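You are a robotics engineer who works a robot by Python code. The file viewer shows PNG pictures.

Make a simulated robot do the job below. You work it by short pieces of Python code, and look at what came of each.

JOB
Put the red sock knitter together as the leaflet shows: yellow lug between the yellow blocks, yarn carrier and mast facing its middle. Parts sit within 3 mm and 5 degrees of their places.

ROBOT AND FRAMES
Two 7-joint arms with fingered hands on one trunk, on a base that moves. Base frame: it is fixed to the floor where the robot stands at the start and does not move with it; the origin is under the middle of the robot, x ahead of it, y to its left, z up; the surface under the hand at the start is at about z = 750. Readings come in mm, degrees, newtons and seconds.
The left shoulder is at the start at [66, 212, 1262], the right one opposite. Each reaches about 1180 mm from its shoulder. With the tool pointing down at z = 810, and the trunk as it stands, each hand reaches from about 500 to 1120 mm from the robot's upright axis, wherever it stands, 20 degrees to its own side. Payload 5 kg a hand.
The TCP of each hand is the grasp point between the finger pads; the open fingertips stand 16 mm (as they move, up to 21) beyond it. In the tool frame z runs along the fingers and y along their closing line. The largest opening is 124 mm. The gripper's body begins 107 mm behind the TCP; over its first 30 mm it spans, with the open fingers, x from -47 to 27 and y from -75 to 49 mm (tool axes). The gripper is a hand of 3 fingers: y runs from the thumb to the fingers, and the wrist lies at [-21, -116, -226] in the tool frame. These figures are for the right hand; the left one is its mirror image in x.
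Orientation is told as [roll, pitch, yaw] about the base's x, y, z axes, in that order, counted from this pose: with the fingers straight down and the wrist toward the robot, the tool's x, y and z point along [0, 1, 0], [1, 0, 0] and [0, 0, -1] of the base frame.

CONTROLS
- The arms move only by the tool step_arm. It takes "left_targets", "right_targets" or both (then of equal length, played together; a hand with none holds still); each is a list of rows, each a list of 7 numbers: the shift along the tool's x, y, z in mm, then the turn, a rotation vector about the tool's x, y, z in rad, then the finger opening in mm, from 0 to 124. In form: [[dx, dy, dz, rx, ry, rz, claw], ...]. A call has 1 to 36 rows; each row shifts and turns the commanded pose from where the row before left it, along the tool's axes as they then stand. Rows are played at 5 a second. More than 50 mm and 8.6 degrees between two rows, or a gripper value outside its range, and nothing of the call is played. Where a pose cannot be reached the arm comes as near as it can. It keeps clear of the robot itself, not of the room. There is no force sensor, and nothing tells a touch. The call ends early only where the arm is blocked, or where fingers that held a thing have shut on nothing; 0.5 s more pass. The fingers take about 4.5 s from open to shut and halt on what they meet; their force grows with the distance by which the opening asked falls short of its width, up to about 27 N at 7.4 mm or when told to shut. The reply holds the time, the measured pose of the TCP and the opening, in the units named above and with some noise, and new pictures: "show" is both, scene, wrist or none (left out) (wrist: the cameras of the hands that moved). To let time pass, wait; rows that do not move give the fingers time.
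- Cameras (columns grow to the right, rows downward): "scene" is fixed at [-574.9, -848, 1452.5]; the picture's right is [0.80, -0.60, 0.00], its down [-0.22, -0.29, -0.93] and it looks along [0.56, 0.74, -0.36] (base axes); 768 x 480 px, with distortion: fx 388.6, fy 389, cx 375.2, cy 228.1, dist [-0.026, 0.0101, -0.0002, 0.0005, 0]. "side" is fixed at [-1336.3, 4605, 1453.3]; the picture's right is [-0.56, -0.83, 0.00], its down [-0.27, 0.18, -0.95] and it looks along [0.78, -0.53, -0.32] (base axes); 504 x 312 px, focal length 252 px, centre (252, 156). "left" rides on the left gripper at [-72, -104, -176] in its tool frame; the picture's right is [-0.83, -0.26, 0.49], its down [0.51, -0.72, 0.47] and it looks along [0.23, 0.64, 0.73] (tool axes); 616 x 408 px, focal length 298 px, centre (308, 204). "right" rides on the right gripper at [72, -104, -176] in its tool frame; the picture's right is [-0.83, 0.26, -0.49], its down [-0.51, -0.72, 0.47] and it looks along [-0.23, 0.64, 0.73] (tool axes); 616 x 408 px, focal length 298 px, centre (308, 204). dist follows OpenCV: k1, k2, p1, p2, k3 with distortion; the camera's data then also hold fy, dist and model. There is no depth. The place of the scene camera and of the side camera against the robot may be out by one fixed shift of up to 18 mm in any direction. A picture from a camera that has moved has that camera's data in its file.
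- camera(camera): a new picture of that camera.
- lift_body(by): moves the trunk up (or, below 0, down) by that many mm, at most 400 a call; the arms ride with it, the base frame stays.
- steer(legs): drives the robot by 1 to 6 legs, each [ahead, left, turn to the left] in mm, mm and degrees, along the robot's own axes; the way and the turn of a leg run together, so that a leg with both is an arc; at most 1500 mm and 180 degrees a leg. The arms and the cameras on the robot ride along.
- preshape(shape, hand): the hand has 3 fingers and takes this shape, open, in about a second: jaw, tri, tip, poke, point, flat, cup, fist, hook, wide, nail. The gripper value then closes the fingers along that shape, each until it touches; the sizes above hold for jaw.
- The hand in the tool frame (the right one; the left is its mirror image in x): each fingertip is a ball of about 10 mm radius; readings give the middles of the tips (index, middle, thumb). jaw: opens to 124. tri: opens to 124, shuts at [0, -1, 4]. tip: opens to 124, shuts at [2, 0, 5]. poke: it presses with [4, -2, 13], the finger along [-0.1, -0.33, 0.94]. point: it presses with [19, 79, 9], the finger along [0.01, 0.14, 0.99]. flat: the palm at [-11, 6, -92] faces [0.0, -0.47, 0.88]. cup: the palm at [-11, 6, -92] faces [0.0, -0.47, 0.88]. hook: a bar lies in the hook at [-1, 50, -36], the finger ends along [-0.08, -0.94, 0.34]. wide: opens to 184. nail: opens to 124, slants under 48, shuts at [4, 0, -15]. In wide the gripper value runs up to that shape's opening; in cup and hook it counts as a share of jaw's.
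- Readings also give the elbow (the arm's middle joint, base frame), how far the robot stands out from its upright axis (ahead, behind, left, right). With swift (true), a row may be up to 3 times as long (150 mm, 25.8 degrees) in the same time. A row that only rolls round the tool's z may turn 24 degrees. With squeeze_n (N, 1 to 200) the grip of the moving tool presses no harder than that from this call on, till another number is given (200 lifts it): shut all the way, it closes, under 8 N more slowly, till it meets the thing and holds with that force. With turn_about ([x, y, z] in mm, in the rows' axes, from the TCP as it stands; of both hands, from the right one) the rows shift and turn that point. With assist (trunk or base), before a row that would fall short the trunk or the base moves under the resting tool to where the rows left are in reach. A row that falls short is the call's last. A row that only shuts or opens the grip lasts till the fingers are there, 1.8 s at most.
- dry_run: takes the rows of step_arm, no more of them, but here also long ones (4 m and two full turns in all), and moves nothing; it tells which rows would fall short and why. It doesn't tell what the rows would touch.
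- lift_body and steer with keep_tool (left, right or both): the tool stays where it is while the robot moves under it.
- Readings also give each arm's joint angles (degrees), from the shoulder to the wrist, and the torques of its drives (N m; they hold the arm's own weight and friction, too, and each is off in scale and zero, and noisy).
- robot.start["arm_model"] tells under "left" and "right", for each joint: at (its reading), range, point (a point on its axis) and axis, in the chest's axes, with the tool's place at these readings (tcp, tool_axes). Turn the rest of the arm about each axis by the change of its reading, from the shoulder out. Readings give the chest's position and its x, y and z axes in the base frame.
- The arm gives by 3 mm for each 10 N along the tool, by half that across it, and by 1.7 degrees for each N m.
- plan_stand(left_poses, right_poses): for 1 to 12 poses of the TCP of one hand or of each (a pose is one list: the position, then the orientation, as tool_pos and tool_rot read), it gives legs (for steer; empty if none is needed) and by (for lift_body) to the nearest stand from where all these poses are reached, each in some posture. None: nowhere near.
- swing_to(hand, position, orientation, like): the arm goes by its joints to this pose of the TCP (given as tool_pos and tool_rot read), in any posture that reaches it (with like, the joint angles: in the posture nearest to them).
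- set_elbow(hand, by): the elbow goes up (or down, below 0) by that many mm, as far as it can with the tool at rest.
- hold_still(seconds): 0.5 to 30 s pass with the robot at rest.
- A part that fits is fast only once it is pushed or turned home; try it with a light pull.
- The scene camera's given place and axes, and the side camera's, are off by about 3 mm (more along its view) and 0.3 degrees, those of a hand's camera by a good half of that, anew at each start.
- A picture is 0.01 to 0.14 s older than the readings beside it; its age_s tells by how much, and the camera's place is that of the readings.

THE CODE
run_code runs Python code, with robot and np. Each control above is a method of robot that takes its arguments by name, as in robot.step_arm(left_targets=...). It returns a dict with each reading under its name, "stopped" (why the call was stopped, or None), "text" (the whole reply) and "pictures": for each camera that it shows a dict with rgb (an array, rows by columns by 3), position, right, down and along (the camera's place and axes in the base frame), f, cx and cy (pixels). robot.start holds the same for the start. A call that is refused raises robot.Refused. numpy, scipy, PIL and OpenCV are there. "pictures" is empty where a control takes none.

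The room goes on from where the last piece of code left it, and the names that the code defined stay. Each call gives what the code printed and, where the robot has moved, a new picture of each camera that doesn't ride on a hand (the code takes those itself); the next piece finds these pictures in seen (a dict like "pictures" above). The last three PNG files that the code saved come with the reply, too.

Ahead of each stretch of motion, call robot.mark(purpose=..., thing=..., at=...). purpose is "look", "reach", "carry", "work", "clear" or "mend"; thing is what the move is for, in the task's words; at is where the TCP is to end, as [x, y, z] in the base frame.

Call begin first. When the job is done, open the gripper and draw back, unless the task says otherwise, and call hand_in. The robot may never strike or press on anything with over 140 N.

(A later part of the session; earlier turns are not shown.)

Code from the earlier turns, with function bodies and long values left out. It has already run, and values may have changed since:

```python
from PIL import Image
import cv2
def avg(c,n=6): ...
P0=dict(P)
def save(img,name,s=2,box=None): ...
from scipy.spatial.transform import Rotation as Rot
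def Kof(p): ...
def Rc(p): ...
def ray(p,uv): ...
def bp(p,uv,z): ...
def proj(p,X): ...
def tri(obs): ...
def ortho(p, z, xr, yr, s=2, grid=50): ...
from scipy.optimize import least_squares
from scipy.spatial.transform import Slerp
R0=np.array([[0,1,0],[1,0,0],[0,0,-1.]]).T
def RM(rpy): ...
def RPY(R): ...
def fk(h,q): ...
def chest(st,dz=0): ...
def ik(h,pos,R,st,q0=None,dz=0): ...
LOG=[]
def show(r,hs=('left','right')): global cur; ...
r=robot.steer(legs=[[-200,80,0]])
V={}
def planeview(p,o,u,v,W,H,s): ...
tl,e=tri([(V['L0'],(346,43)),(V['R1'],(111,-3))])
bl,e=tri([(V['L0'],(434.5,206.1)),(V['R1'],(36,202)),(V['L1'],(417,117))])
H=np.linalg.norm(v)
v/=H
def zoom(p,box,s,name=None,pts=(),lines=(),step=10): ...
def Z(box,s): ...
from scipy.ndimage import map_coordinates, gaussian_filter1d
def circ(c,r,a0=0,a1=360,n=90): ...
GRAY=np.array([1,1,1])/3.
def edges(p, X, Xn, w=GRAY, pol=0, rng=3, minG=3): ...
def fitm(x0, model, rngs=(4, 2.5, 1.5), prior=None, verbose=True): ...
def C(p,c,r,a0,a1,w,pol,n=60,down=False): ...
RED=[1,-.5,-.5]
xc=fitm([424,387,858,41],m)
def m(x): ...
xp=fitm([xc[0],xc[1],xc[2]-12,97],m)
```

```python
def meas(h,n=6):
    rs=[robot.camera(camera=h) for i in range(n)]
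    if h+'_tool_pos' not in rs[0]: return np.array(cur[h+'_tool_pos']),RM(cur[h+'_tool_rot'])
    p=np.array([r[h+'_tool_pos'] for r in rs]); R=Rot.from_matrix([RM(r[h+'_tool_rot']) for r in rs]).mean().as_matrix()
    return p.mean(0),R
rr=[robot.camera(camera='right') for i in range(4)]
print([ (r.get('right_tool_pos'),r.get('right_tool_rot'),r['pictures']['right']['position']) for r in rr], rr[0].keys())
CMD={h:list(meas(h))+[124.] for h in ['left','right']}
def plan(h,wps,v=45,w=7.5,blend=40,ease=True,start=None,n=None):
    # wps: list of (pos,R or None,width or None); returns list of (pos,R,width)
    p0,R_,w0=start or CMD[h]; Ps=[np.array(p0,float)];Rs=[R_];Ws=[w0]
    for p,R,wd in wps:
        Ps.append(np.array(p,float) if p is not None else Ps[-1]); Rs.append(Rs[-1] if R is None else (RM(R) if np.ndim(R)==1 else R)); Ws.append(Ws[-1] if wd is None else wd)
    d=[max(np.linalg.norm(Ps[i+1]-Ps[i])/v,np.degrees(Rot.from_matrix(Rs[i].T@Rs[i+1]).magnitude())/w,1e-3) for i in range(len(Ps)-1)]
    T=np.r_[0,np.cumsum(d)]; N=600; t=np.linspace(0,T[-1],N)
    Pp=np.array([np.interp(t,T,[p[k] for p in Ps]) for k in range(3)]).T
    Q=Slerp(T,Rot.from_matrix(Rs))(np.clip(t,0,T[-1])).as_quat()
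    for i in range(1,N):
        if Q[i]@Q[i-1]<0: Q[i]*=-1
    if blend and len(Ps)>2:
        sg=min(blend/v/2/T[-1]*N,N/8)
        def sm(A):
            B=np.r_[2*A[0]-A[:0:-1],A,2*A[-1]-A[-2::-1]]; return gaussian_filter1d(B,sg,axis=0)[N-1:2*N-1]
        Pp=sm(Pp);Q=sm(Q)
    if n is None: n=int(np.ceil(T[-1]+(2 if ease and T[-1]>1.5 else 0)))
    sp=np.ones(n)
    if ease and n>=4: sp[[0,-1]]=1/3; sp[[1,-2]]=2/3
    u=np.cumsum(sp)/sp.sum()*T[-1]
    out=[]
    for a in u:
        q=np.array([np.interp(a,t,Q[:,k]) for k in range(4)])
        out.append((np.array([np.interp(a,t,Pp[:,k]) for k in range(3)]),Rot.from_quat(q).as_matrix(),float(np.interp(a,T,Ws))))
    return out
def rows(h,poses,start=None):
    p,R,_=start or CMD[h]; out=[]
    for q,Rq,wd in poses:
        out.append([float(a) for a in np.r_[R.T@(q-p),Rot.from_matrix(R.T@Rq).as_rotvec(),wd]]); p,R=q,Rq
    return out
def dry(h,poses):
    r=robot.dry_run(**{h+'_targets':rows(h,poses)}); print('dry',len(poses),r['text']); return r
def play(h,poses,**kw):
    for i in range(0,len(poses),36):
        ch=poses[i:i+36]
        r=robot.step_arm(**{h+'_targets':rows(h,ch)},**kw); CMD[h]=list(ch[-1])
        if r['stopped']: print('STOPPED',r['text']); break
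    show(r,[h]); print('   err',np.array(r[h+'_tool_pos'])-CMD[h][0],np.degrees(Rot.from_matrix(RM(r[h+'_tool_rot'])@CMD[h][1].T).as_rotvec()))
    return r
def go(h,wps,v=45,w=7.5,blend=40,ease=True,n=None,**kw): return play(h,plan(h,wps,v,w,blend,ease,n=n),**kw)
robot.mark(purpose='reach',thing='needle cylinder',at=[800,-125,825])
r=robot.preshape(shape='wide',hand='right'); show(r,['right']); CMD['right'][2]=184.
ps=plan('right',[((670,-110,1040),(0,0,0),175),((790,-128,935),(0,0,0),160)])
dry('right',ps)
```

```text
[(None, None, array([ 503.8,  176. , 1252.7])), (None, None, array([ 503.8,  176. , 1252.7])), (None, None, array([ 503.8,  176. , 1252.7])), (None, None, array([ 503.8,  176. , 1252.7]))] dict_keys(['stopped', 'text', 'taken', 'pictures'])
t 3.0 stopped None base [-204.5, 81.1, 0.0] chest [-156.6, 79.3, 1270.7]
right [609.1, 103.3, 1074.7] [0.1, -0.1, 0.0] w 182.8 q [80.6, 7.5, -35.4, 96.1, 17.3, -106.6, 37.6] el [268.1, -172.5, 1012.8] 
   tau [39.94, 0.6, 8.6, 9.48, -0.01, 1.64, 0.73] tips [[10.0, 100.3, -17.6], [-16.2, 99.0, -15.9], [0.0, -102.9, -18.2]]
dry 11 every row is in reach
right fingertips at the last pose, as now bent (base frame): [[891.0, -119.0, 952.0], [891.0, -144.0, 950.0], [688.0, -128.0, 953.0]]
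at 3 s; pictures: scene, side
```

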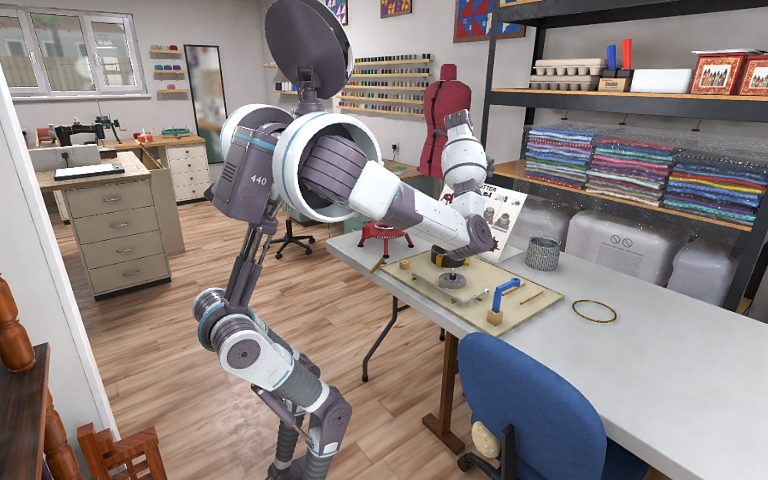

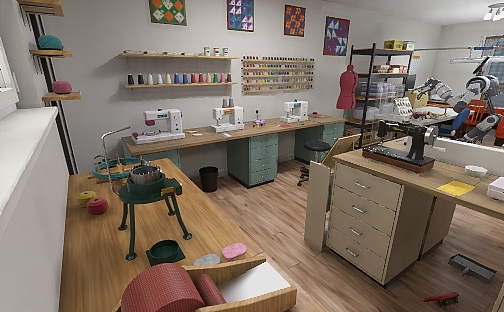

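```python
r=robot.dry_run(right_targets=[[0,0,0,0,0,0,184]]); print(r.keys())
print(robot.camera(camera='right')['pictures']['right']['position'],robot.camera(camera='left')['pictures']['left']['position'],V['L1']['position'])
print(cur['left_tool_pos'],cur['left_tool_rot'])
CMD['right']=[np.array([609,103.2,1075.2]),RM([0.1,-0.13,0]),184.]
ps=plan('right',[((670,-110,1040),(0,0,0),175),((795,-128,925),(0,0,0),160)])
play('right',ps)
V['R2']=avg('right');V['S2']=avg('scene')
save(V['R2']['rgb'],'b.png',2)
```

```text
dict_keys(['stopped', 'text', 'every row is in reach', 'right fingertips at the last pose, as now bent (base frame)', 'pictures'])
[ 504.7  174.4 1250.3] [ 198.9  539.4 1239.8] [ 198.6  539.8 1241.6]
[305.0, 609.6, 1065.3] [0.0, 0.0, 0.0]
t 5.7 stopped None base [-204.5, 81.1, 0.0] chest [-156.6, 79.3, 1270.6]
right [795.1, -126.1, 925.4] [0.0, 0.2, 0.0] w 164.9 q [83.6, 19.1, -34.8, 61.5, 28.9, -72.3, 19.5] el [267.1, -269.4, 1049.0] 
   tau [45.1, 8.37, 10.8, 13.83, 0.46, 1.81, 0.56] tips [[7.9, 90.6, -7.4], [-16.6, 89.6, -7.4], [0.2, -93.2, -8.5]]
   err [0.1 1.9 0.4] [0.  0.2 0. ]
at 6 s; pictures: scene, side, b.png
```

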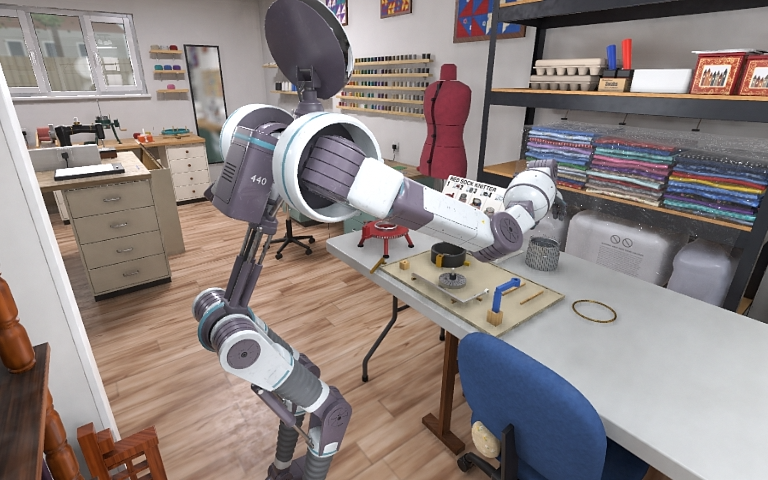

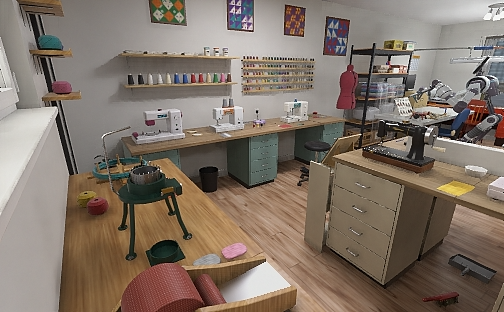

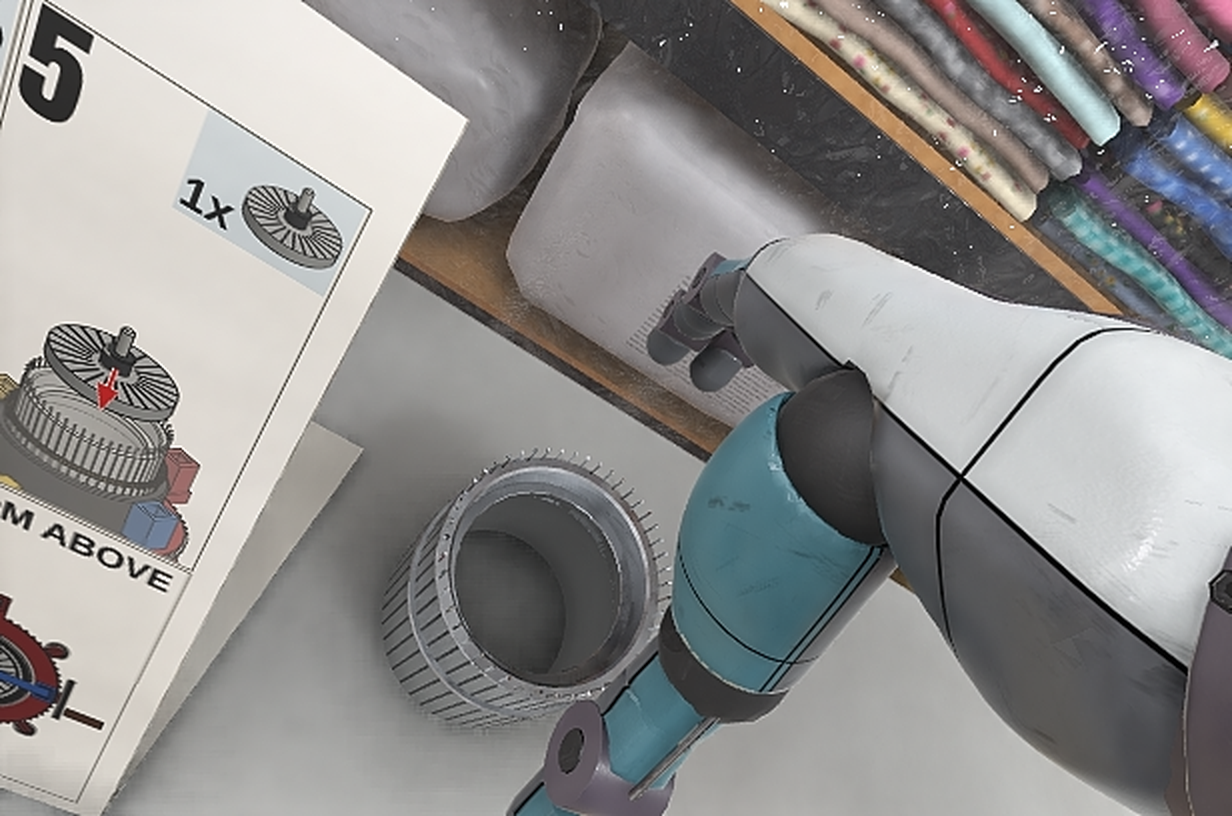

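```python
for i in range(4):
    robot.dry_run(right_targets=[[0,0,0,0,0,0,160]])
    p=robot.camera(camera='right')['pictures']['right']; print(p['position'],p['along'].tolist())
for i in range(3):
    robot.camera(camera='scene')
    p=robot.camera(camera='right')['pictures']['right']; print(p['position'],p['along'].tolist())
print(V['R2']['position'],V['R2']['along'].tolist())
zoom(V['R2'],(180,210,350,375),7,'a.png')
```

```text
[ 691.7  -54.5 1101.3] [0.6389, -0.2308, -0.7338]
[ 691.7  -54.5 1101.3] [0.6389, -0.2308, -0.7338]
[ 691.7  -54.5 1101.3] [0.6389, -0.2308, -0.7338]
[ 691.7  -54.5 1101.3] [0.6389, -0.2308, -0.7338]
[ 691.7  -54.5 1101.3] [0.6389, -0.2308, -0.7338]
[ 691.7  -54.5 1101.3] [0.6389, -0.2308, -0.7338]
[ 691.7  -54.5 1101.3] [0.6389, -0.2308, -0.7338]
[ 691.7  -54.5 1101.3] [0.6389, -0.23079999999999998, -0.7338]
at 6 s; pictures: scene, side, a.png
```

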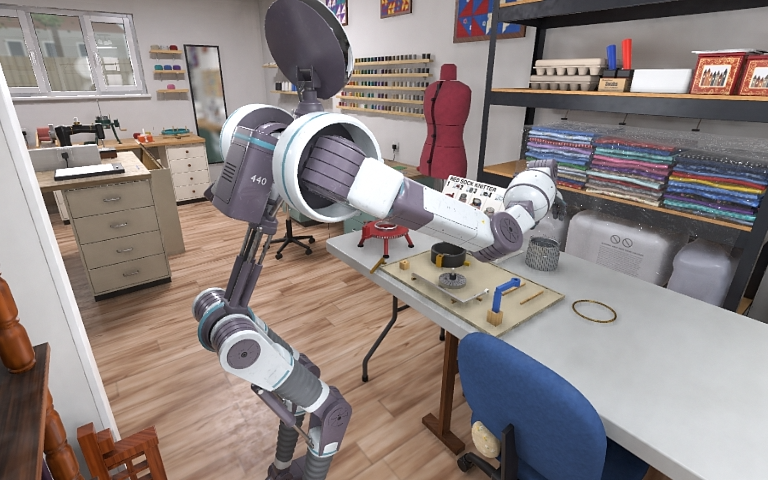

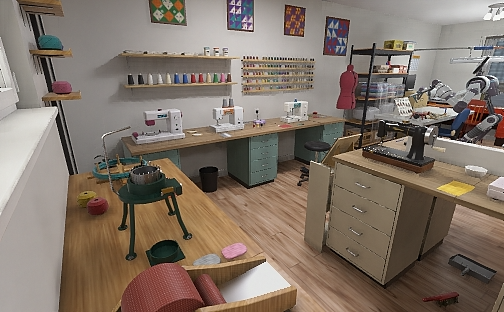

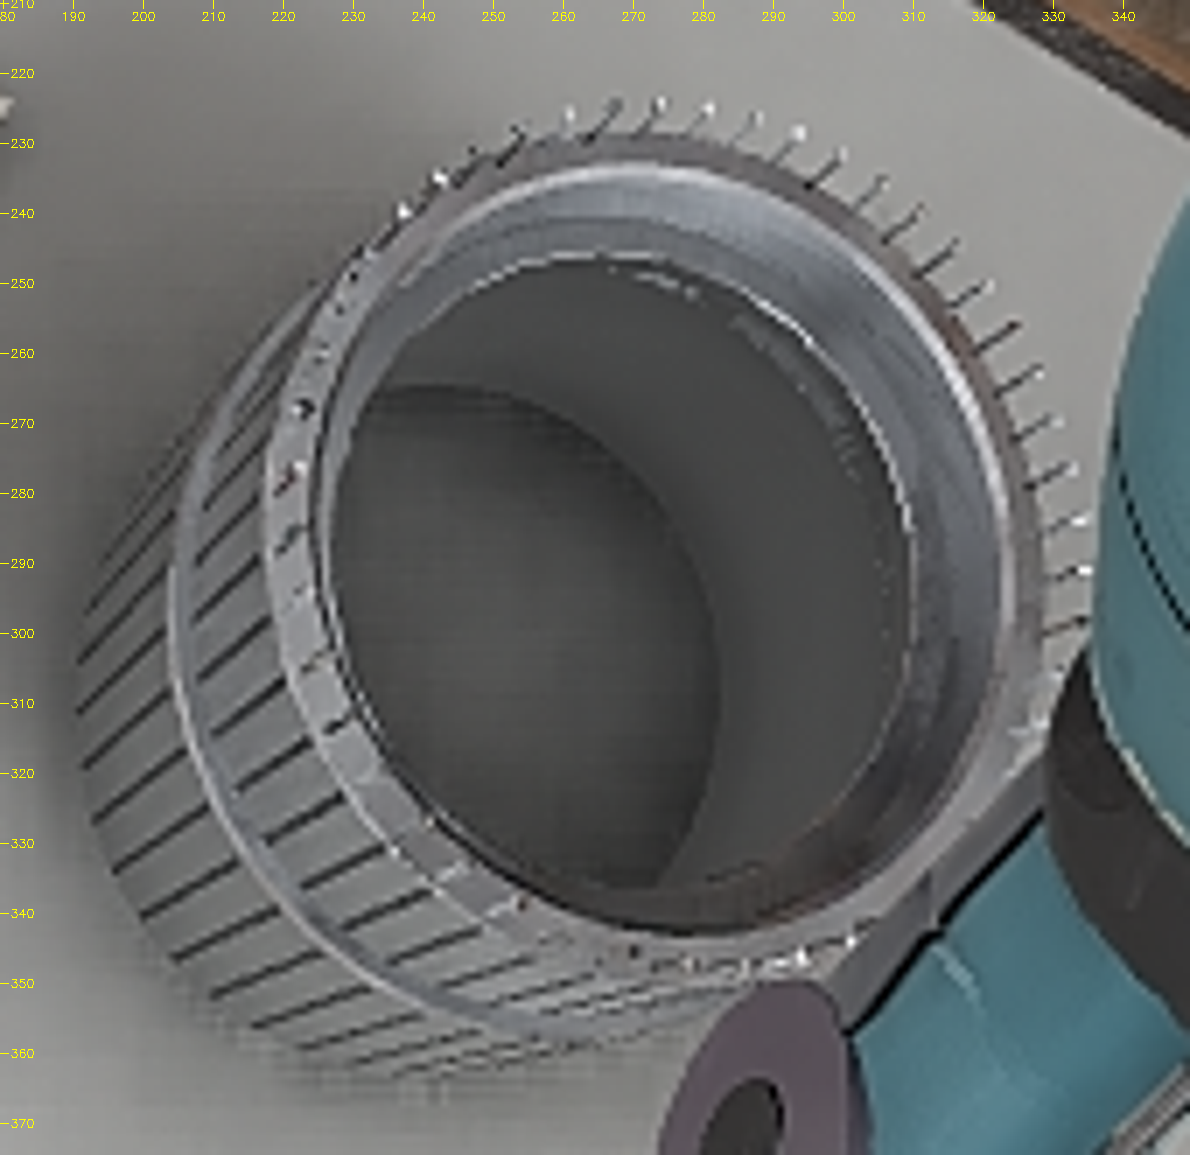

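```python
def cfit(X):
    A=np.c_[2*X[:,0],2*X[:,1],np.ones(len(X))]; s=np.linalg.lstsq(A,(X[:,:2]**2).sum(1),rcond=None)[0]; return np.r_[s[:2],np.sqrt(s[2]+s[0]**2+s[1]**2)]
z=Z((180,210),7)
ib=[z(*a) for a in [(370,395),(430,385),(520,398),(610,450),(680,540),(718,660),(710,770),(660,878)]]
ob=[z(*a) for a in [(86,612),(76,665),(76,716),(82,769),(93,825),(112,873),(140,919),(172,962),(210,998),(252,1027),(300,1050),(345,1067),(392,1075)]]
sh=[z(*a) for a in [(262,335),(215,405),(178,500),(167,600),(176,720),(210,820),(280,925),(380,1000),(470,1035)]]
to=[z(*a) for a in [(400,212),(560,140),(640,133),(760,155),(900,255),(1000,410),(1043,590),(268,480),(275,620),(320,750),(400,855),(300,360)]]
lg=[z(*a) for a in [(420,328),(520,268),(600,255),(720,280),(830,365),(908,520),(910,660),(860,790),(750,875)]]
p=V['R2']
print('ib',cfit(bp(p,ib,750)),'ob',cfit(bp(p,ob,750)))
for nm,a,zs in [('sh',sh,[805,810,815,820]),('to',to,[840,845,850,855]),('lg',lg,[825,830,835,840])]:
    for zz in zs: print(nm,zz,cfit(bp(p,a,zz)))
```

```text
ib [ 810.1 -133.8   49.6] ob [ 810.4 -134.1   60.6]
sh 805 [ 810.5 -135.4   61. ]
sh 810 [ 808.5 -134.    60. ]
sh 815 [ 806.5 -132.7   59. ]
sh 820 [ 804.5 -131.3   57.9]
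to 840 [ 812.4 -135.6   57.8]
to 845 [ 810.1 -134.1   56.6]
to 850 [ 807.8 -132.5   55.5]
to 855 [ 805.5 -131.    54.4]
lg 825 [ 811.2 -135.7   45.3]
lg 830 [ 809.1 -134.3   44.5]
lg 835 [ 806.9 -132.8   43.6]
lg 840 [ 804.7 -131.3   42.8]
at 6 s; pictures: none, as the robot has not moved
```

```python
robot.mark(purpose='reach',thing='needle cylinder',at=[810,-133,828])
go('right',[((810,-133.3,885),None,142),((810,-133.3,828),None,134)],v=30)
V['R3']=avg('right',4)
play('right',[(CMD['right'][0],CMD['right'][1],95.)]); 
V['R4']=avg('right',4)
save(V['R3']['rgb'],'a.png',2);save(V['R4']['rgb'],'b.png',2)
```

```text
t 7.4 stopped None base [-204.5, 81.1, 0.0] chest [-156.7, 79.3, 1270.6]
right [811.1, -134.7, 827.8] [-0.1, 0.1, -0.1] w 135.7 q [81.2, 16.3, -35.0, 51.5, 27.4, -61.6, 16.8] el [264.3, -246.6, 1025.4] 
   tau [45.85, 7.04, 10.07, 14.35, 0.41, 2.0, 0.57] tips [[8.4, 73.4, 1.4], [-16.5, 75.8, 2.3], [-0.1, -78.3, -1.0]]
   err [ 1.1 -1.4 -0.2] [-0.1  0.1 -0.1]
t 8.9 stopped None base [-204.6, 81.1, 0.0] chest [-156.9, 79.3, 1270.6]
right [810.7, -135.2, 828.1] [-0.1, 0.3, -0.1] w 103.0 q [81.4, 16.2, -35.0, 51.2, 27.3, -61.9, 16.8] el [264.5, -248.5, 1030.1] 
   tau [46.04, 7.12, 10.23, 14.62, 0.45, 2.5, 0.57] tips [[9.1, 64.4, 3.8], [-16.2, 61.2, 4.5], [1.1, -68.2, 2.5]]
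   err [ 0.7 -1.9  0.1] [-0.1  0.3 -0.1]
at 9 s; pictures: scene, side, a.png, b.png
```

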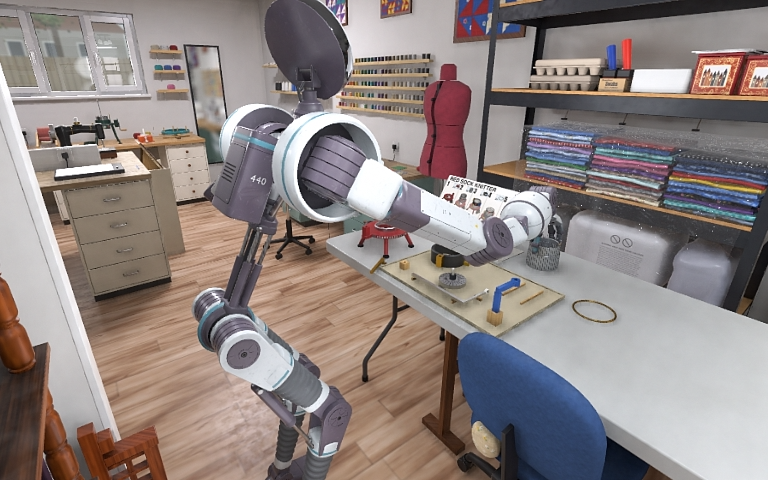

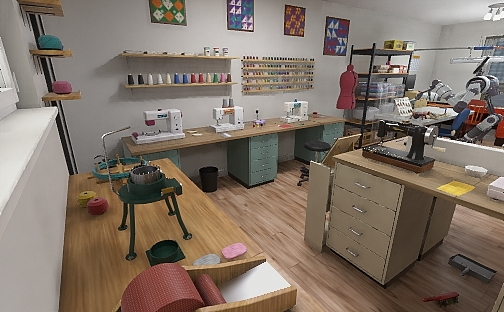

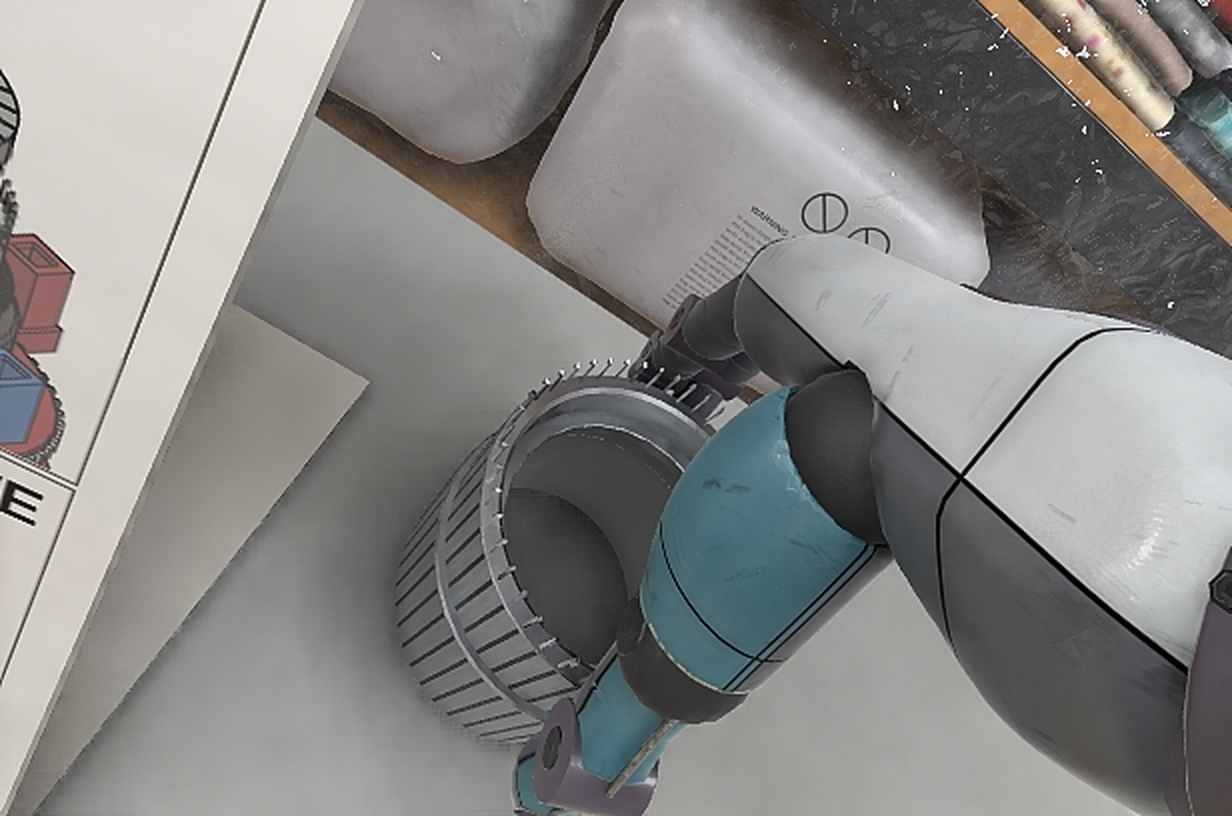

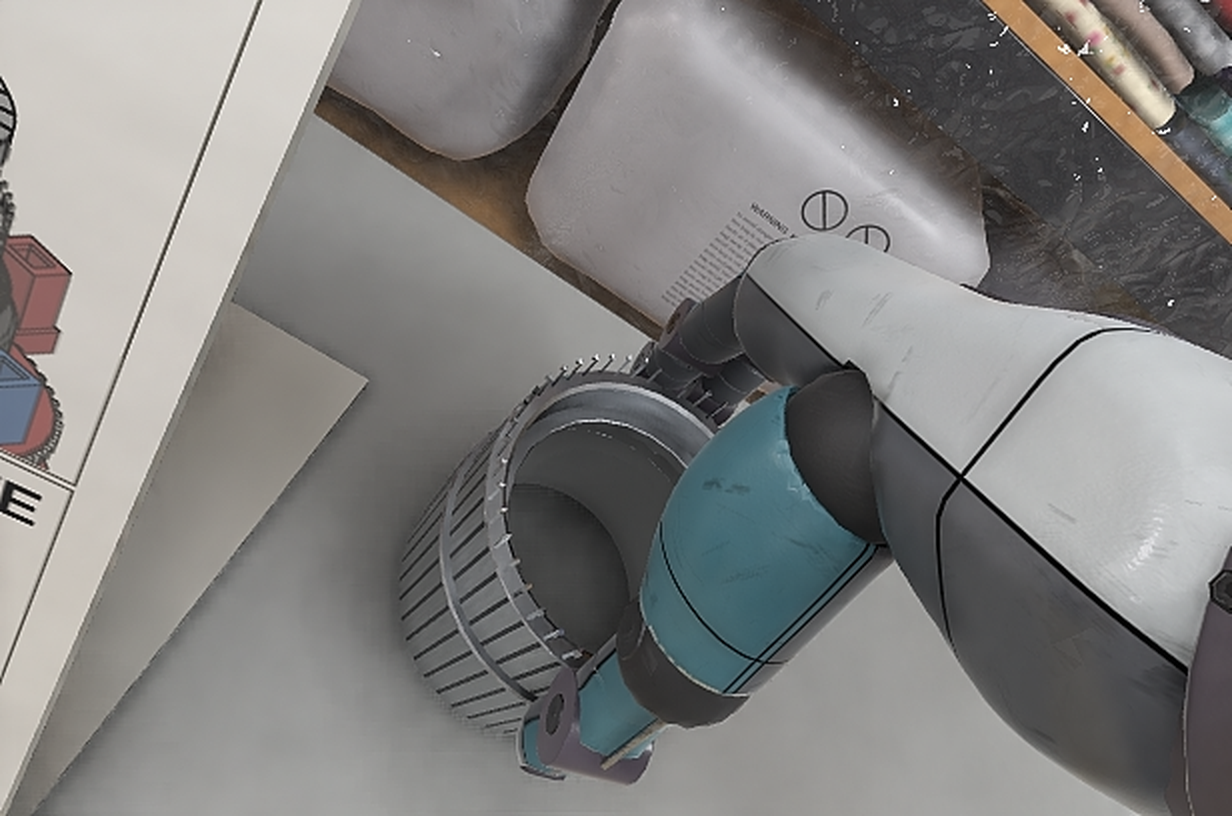

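```python
robot.mark(purpose='carry',thing='needle cylinder',at=[425,385,914])
CMD['right'][2]=80.
ps=plan('right',[((805,-133.3,880),None,None),((700,-120,960),(0,0,5),None)],v=35)
ps2=plan('right',[((600,-60,995),(0,0,12),None),((440,340,990),(0,0,38),None),((425,385,950),(0,0,40),None)],start=ps[-1])
dry('right',ps+ps2)
play('right',ps)
V['R5']=avg('right',4)
save(V['R5']['rgb'],'a.png',2)
```

```text
dry 24 every row is in reach
right fingertips at the last pose, as now bent (base frame): [[468.0, 432.0, 946.0], [482.0, 411.0, 945.0], [372.0, 341.0, 948.0]]
STOPPED t: 10.7
left_tool_pos: [305.0, 609.4, 1065.3]
left_tool_rot: [0.0, 0.0, 0.0]
left_width: 123.7
left_shape: jaw
left_fingertips: [[-10.1, 71.6, 3.3], [15.7, 71.6, 5.0], [-0.4, -71.8, 2.6]]
left_joint angles: [15.3, 56.7, 39.0, 127.3, 64.9, -93.6, 13.4]
left_joint torques: [12.69, 32.11, 11.3, 4.81, -0.14, 1.31, 0.14]
left_elbow: [-152.2, 703.6, 1016.2]
right_tool_pos: [707.7, -122.4, 953.5]
right_tool_rot: [-0.2, -0.1, 4.4]
right_width: 75.2
right_shape: wide
right_fingertips: [[8.2, 45.7, 4.7], [-15.8, 47.9, 5.4], [0.3, -44.7, 3.9]]
right_joint angles: [76.3, 26.2, -33.1, 83.3, 31.9, -81.3, 22.1]
right_joint torques: [39.09, 9.5, 12.56, 11.28, 0.17, 1.6, 0.63]
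right_elbow: [221.6, -324.7, 1011.3]
right joints allow a turn about the tool's z of: [140.0, -110.0]
trunk travel left (down, up): [-455.0, 109.0]
robot x, y, heading: [-204.5, 81.1, 0.0]
stands out: [1001.0, 260.0, 710.0, 499.0]
chest position: [-156.6, 79.0, 1270.5]
chest axes: [[0.905, 0.0001, -0.4255], [0.0, 1.0, 0.0002], [0.4255, -0.0002, 0.905]]
stopped in row 8 (right hand): the held thing left the tool; the commanded pose is now the measured one
t 10.7 stopped stopped in row 8 (right hand): the held thing left the tool; the commanded pose is now the measured one base [-204.5, 81.1, 0.0] chest [-156.6, 79.0, 1270.5]
right [707.7, -122.4, 953.5] [-0.2, -0.1, 4.4] w 75.2 q [76.3, 26.2, -33.1, 83.3, 31.9, -81.3, 22.1] el [221.6, -324.7, 1011.3] 
   tau [39.09, 9.5, 12.56, 11.28, 0.17, 1.6, 0.63] tips [[8.2, 45.7, 4.7], [-15.8, 47.9, 5.4], [0.3, -44.7, 3.9]]
   err [ 7.7 -2.4 -6.5] [-0.2 -0.1 -0.6]
at 11 s; pictures: scene, side, a.png
```

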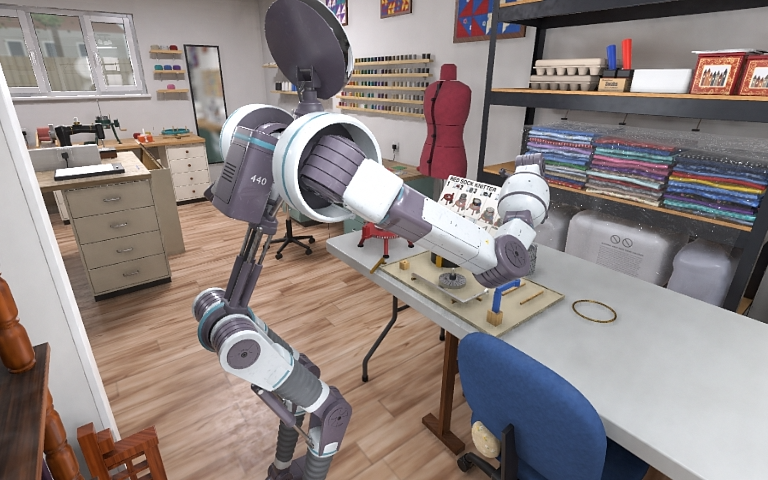

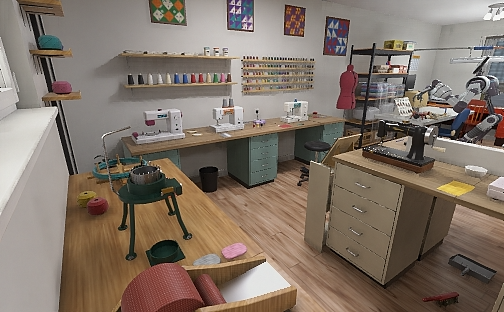

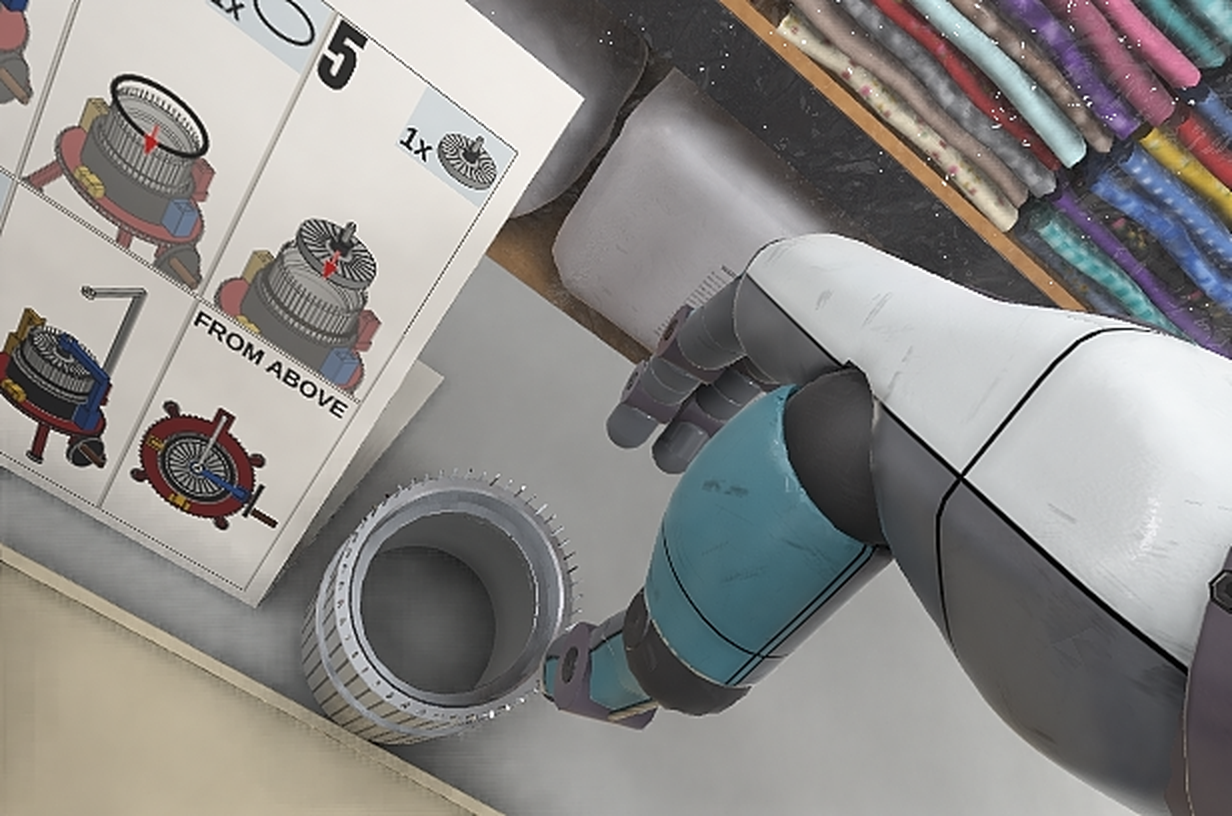

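```python
CMD['right']=[np.array(cur['right_tool_pos']),RM(cur['right_tool_rot']),80.]
def cyl_lines(c,R=np.eye(3)):
    return [circ((0,0,h),r)@R.T+c for h,r in [(0,60.5),(57,60.5),(95,56.6),(79,44.7),(0,49.6)]]
zoom(V['R3'],(180,140,390,408),4,'a.png',lines=cyl_lines([810.2,-134,750]))
r4=LOG[-2]; T=np.array(r4['right_tool_pos']);Rt=RM(r4['right_tool_rot'])
zoom(V['R4'],(180,140,390,408),4,'b.png',lines=cyl_lines([814,-134,750]),pts=[T+Rt@np.array(t) for t in r4['right_fingertips']])
zoom(V['R5'],(130,220,330,390),6,'c.png')
```

```text
at 11 s; pictures: a.png, b.png, c.png
```

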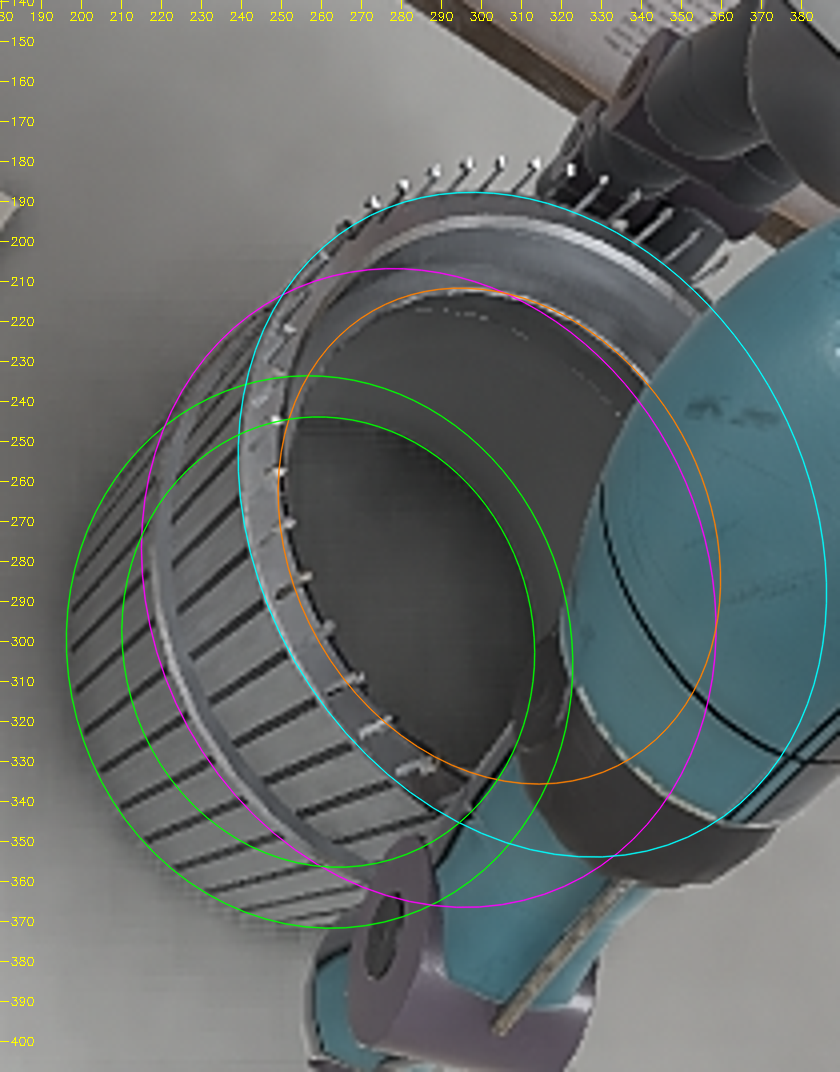

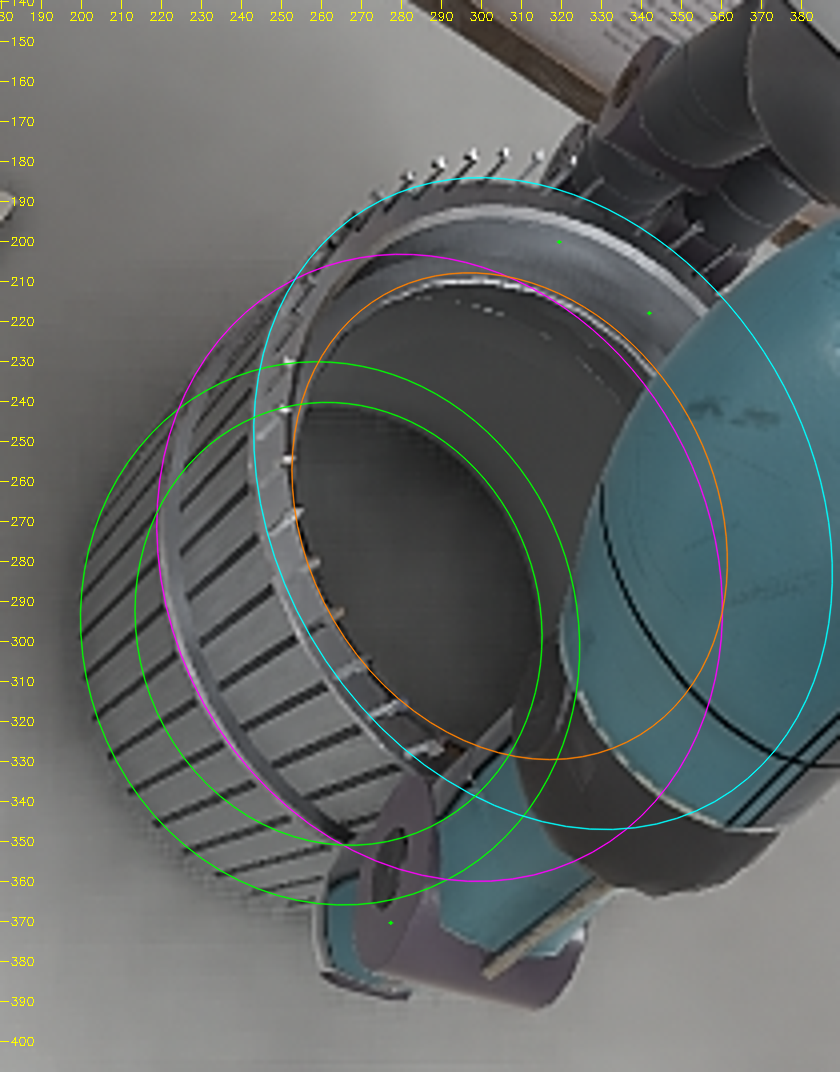

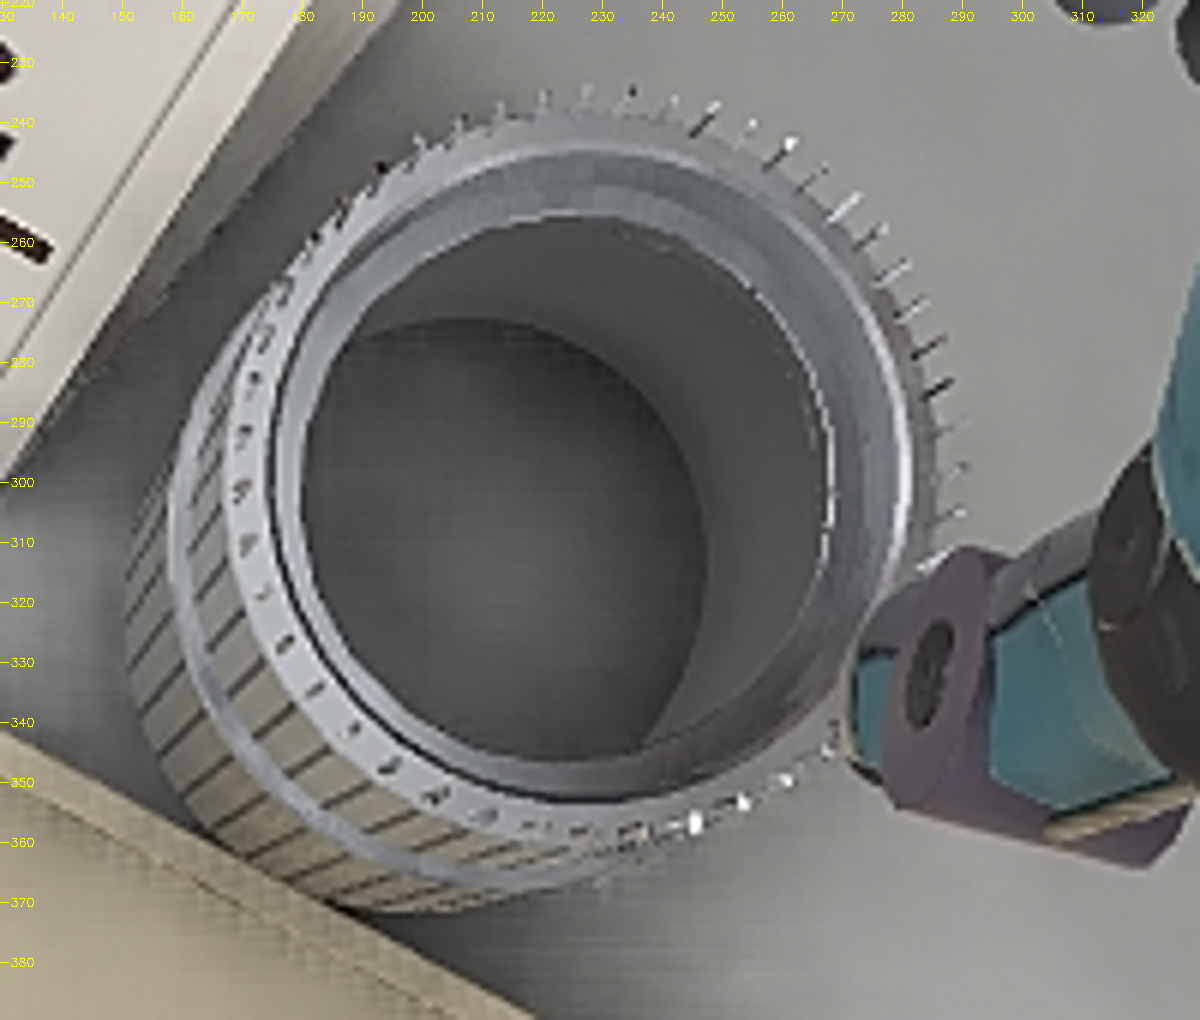

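```python
CAMT={'right':dict(position=np.array([72,-104,-176.]),f=298.1,cx=308.,cy=204.),'left':dict(position=np.array([-72,-104,-176.]),f=298.1,cx=308.,cy=204.)}
for h,k in [('right','R0'),('left','L0')]:
    Rt=RM(robot.start[h+'_tool_rot'])
    print(h,Rt.T@(V[k]['position']-robot.start[h+'_tool_pos']),[np.round(Rt.T@V[k][a],4).tolist() for a in ['right','down','along']])
for a in ['right','down','along']:
    CAMT['left'][a]=R0.T@V['L0'][a]; CAMT['right'][a]=CAMT['left'][a]*[-1,1,1]*(-1 if a=='right' else 1)
def toolview(h,p): return dict(CAMT[h],rgb=p['rgb'])
def onx(uv,x):
    d=ray(CAMT['right'],uv)[0];o=CAMT['right']['position'];return o+d*(x-o[0])/d[0]
for xx in [10,13,16]:
    print(xx,'thumb IP R3',onx((276,372),xx),'R4',onx((277,357),xx),'R5',onx((285.5,332),xx),'R2',onx((286,374),xx),'MCP R5',onx((317.5,310),xx),'MCP R4',onx((315.5,315),xx))
for xx in [17,19,21]:
    print(xx,'index DIP R5',onx((316.5,189),xx),'PIP',onx((334,168),xx),'R4 DIP',onx((322,180),xx),'PIP',onx((337,161),xx))
z=Z((130,220),6)
ib=[z(*a) for a in [(355,338),(450,318),(550,335),(640,400),(695,490),(708,580),(690,680),(645,745)]]
ob=[z(*a) for a in [(127,585),(125,626),(130,671),(140,717),(158,760),(183,799)]]
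print(cfit(bp(V['R5'],ib,750)),cfit(bp(V['R5'],ob,750)))
c=cfit(bp(V['R5'],ib,750))
zoom(V['R5'],(130,220,330,390),6,'a.png',lines=cyl_lines([c[0],c[1],750]))
print('leaflet corner now',bp(V['R5'],(127,303),753),'before',bp(V['R1'],(284,324),753),bp(V['R2'],(51,408),753))
print('tray edge',bp(V['R5'],[(0,272),(252,407)],760),bp(V['R1'],[(142,277),(410,407)],760))
V['S5']=avg('scene',4)
save(np.abs(V['S5']['rgb'].astype(int)-V['S1']['rgb']).clip(0,63).astype(np.uint8)*4,'b.png',4,(340,170,630,350))
```

```text
right [  71.4 -103.6 -176.9] [[-0.8295, 0.2624, -0.4931], [-0.5076, -0.7221, 0.4699], [-0.2328, 0.6401, 0.7322]]
left [ -71.9 -104.5 -177.7] [[-0.8308, -0.2614, 0.4914], [0.5065, -0.7211, 0.4727], [0.2307, 0.6417, 0.7315]]
10 thumb IP R3 [ 10.  -73.9 -23.4] R4 [ 10.  -66.5 -18.8] R5 [ 10.  -53.8 -19.8] R2 [ 10.  -75.4 -35.7] MCP R5 [ 10.  -48.2 -50.7] MCP R4 [ 10.  -50.5 -49.9]
13 thumb IP R3 [ 13.  -75.4 -30.8] R4 [ 13.  -68.3 -26.4] R5 [ 13.  -56.2 -27.3] R2 [ 13.  -76.8 -42.4] MCP R5 [ 13.  -50.9 -56.7] MCP R4 [ 13.  -53.1 -56. ]
16 thumb IP R3 [ 16.  -76.8 -38.2] R4 [ 16.  -70.2 -34. ] R5 [ 16.  -58.6 -34.9] R2 [ 16.  -78.2 -49.2] MCP R5 [ 16.  -53.6 -62.8] MCP R4 [ 16.  -55.7 -62.1]
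17 index DIP R5 [17.  60.7 -9.4] PIP [ 17.   66.8 -32.5] R4 DIP [ 17.  67. -15.] PIP [ 17.   73.8 -34.1]
19 index DIP R5 [ 19.   54.7 -15.4] PIP [ 19.   60.6 -37.7] R4 DIP [ 19.   60.8 -20.8] PIP [ 19.   67.4 -39.2]
21 index DIP R5 [ 21.   48.7 -21.5] PIP [ 21.   54.4 -42.9] R4 DIP [ 21.   54.6 -26.7] PIP [ 21.   60.9 -44.4]
[699.  -99.3  51.3] [700.  -99.7  59. ]
leaflet corner now [670.2 -20.4 753. ] before [676.  -16.3 753. ] [672.1 -22.  753. ]
tray edge [[ 641.6   84.3  760. ]
 [ 639.  -192.   760. ]] [[ 644.2  222.4  760. ]
 [ 638.4 -304.8  760. ]]
at 11 s; pictures: a.png, b.png
```

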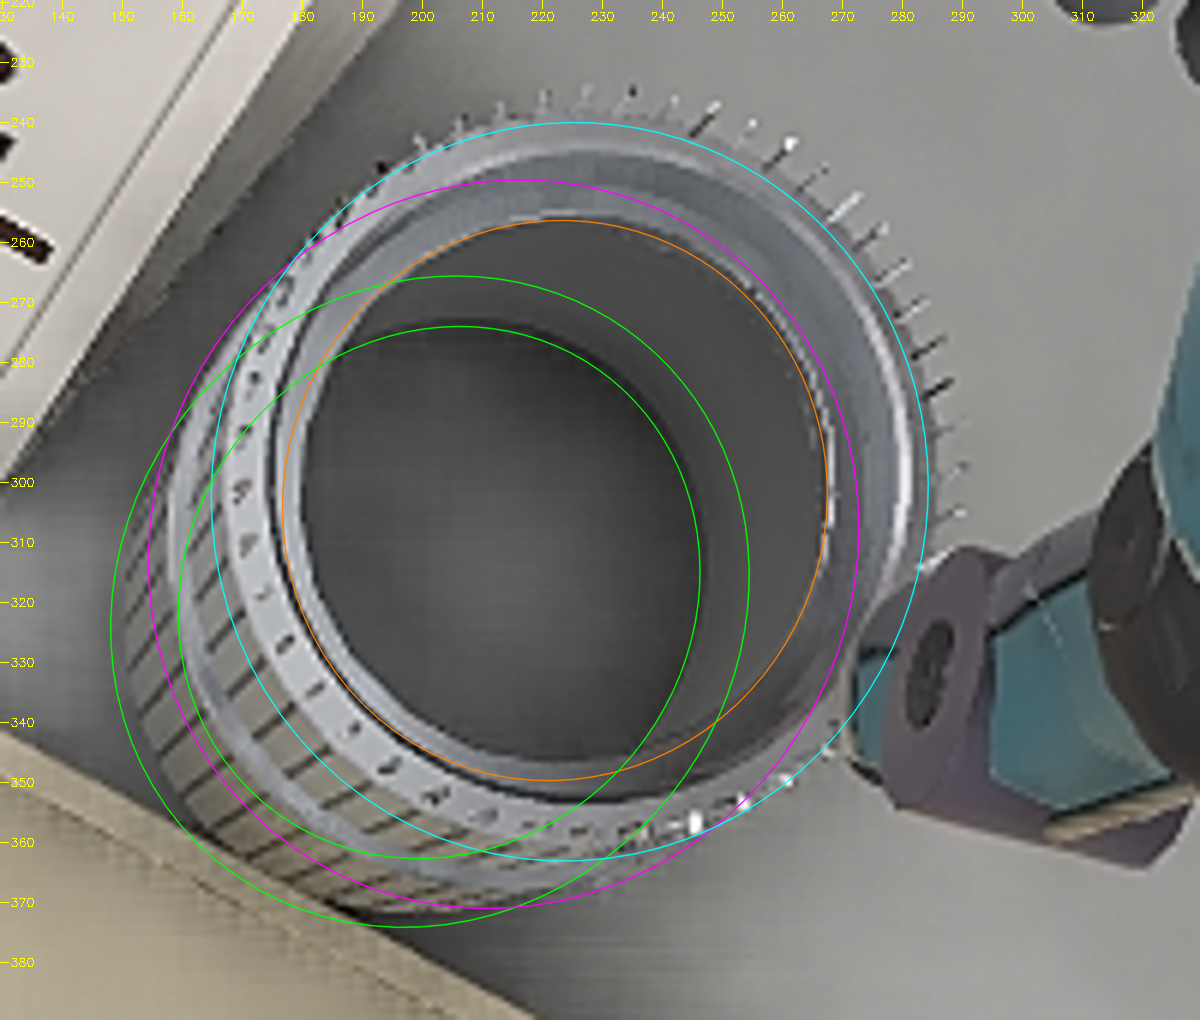

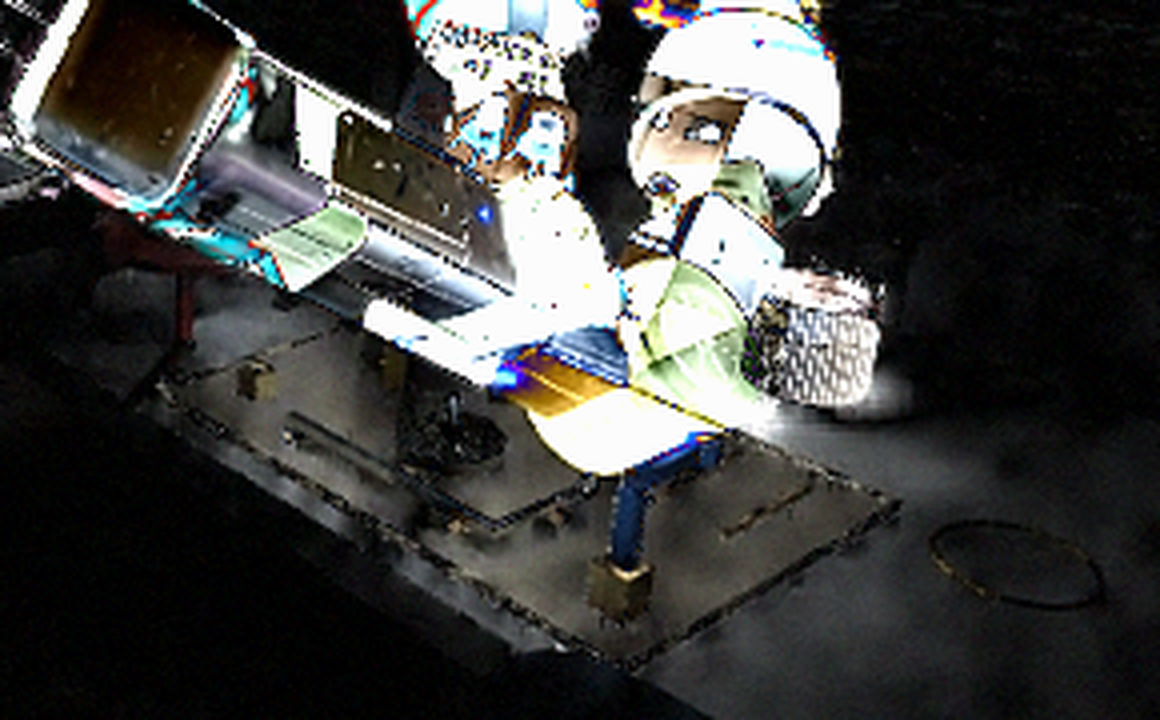

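```python
V['R6']=avg('right',6)
def angs(p,c): return np.degrees(np.arctan2(p['position'][1]-c[1],p['position'][0]-c[0]))
def cylm(p,c,R,d,rg):
    # d: rb_in, rb_out, r_top, h_top, r_ledge, h_ledge, r_topin
    out=[]
    for key,(h,r,w,pol) in dict(ib=(0,d[0],GRAY,0),to=(d[3],d[2],GRAY,0),tn=(d[3],d[2],GRAY,0),lg=(d[5],d[4],GRAY,1),ti=(d[3],d[6],GRAY,1),ob=(0,d[1],GRAY,0)).items():
        if key in rg:
            a0,a1=rg[key]; out.append((p,circ((0,0,h),r,a0,a1,50)@R.T+c,circ((0,0,h),r+1,a0,a1,50)@R.T+c,w,pol))
    return out
rgs={'R2':dict(ib=(-100,30),to=(-80,30),tn=(90,150),lg=(-100,50),ti=(100,200)),'R3':dict(ib=(-80,20),to=(15,50),tn=(100,160),lg=(-30,50),ti=(95,165)),'R6':dict(ib=(-100,30),to=(-80,0),tn=(90,160),lg=(-100,200))}
def m(x):
    d=np.r_[x[4],60,x[5:10]]
    return cylm(V['R2'],np.r_[x[0:2],750],np.eye(3),d,rgs['R2'])+cylm(V['R3'],np.r_[x[10:13]],np.eye(3),d,rgs['R3'])+cylm(V['R6'],np.r_[x[2:4],x[13]],np.eye(3),d,rgs['R6'])
x=fitm([810.2,-134,701,-100.5,49.8,56.3,95,44.5,79,50.5,811,-134,750,750],m,rngs=(2.5,1.5,1.2))
for k,b in [('R2',(180,210,350,375)),('R3',(180,170,370,380)),('R6',(130,220,330,390))]:
    zoom(V[k],b,5,k+'.png',lines=[a[1] for a in m(x) if a[0] is V[k]])
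print(V['R6']['position'],V['R5']['position'])
```

```text
fit [809.63, -133.89, 701.6, -99.84, 49.94, 56.95, 96.19, 43.93, 79.28, 51.44, 809.69, -134.51, 750.28, 748.66] [(49, 0.21), (48, 0.08), (50, 0.27), (50, 0.19), (49, 0.08), (44, 0.18), (45, 0.25), (49, 0.65), (47, 0.08), (47, 0.08), (50, 0.08), (49, 0.19), (49, 0.18), (49, 0.19)]
[ 596.4  -57.4 1129. ] [ 596.4  -57.4 1129. ]
at 11 s; pictures: R2.png, R3.png, R6.png
```

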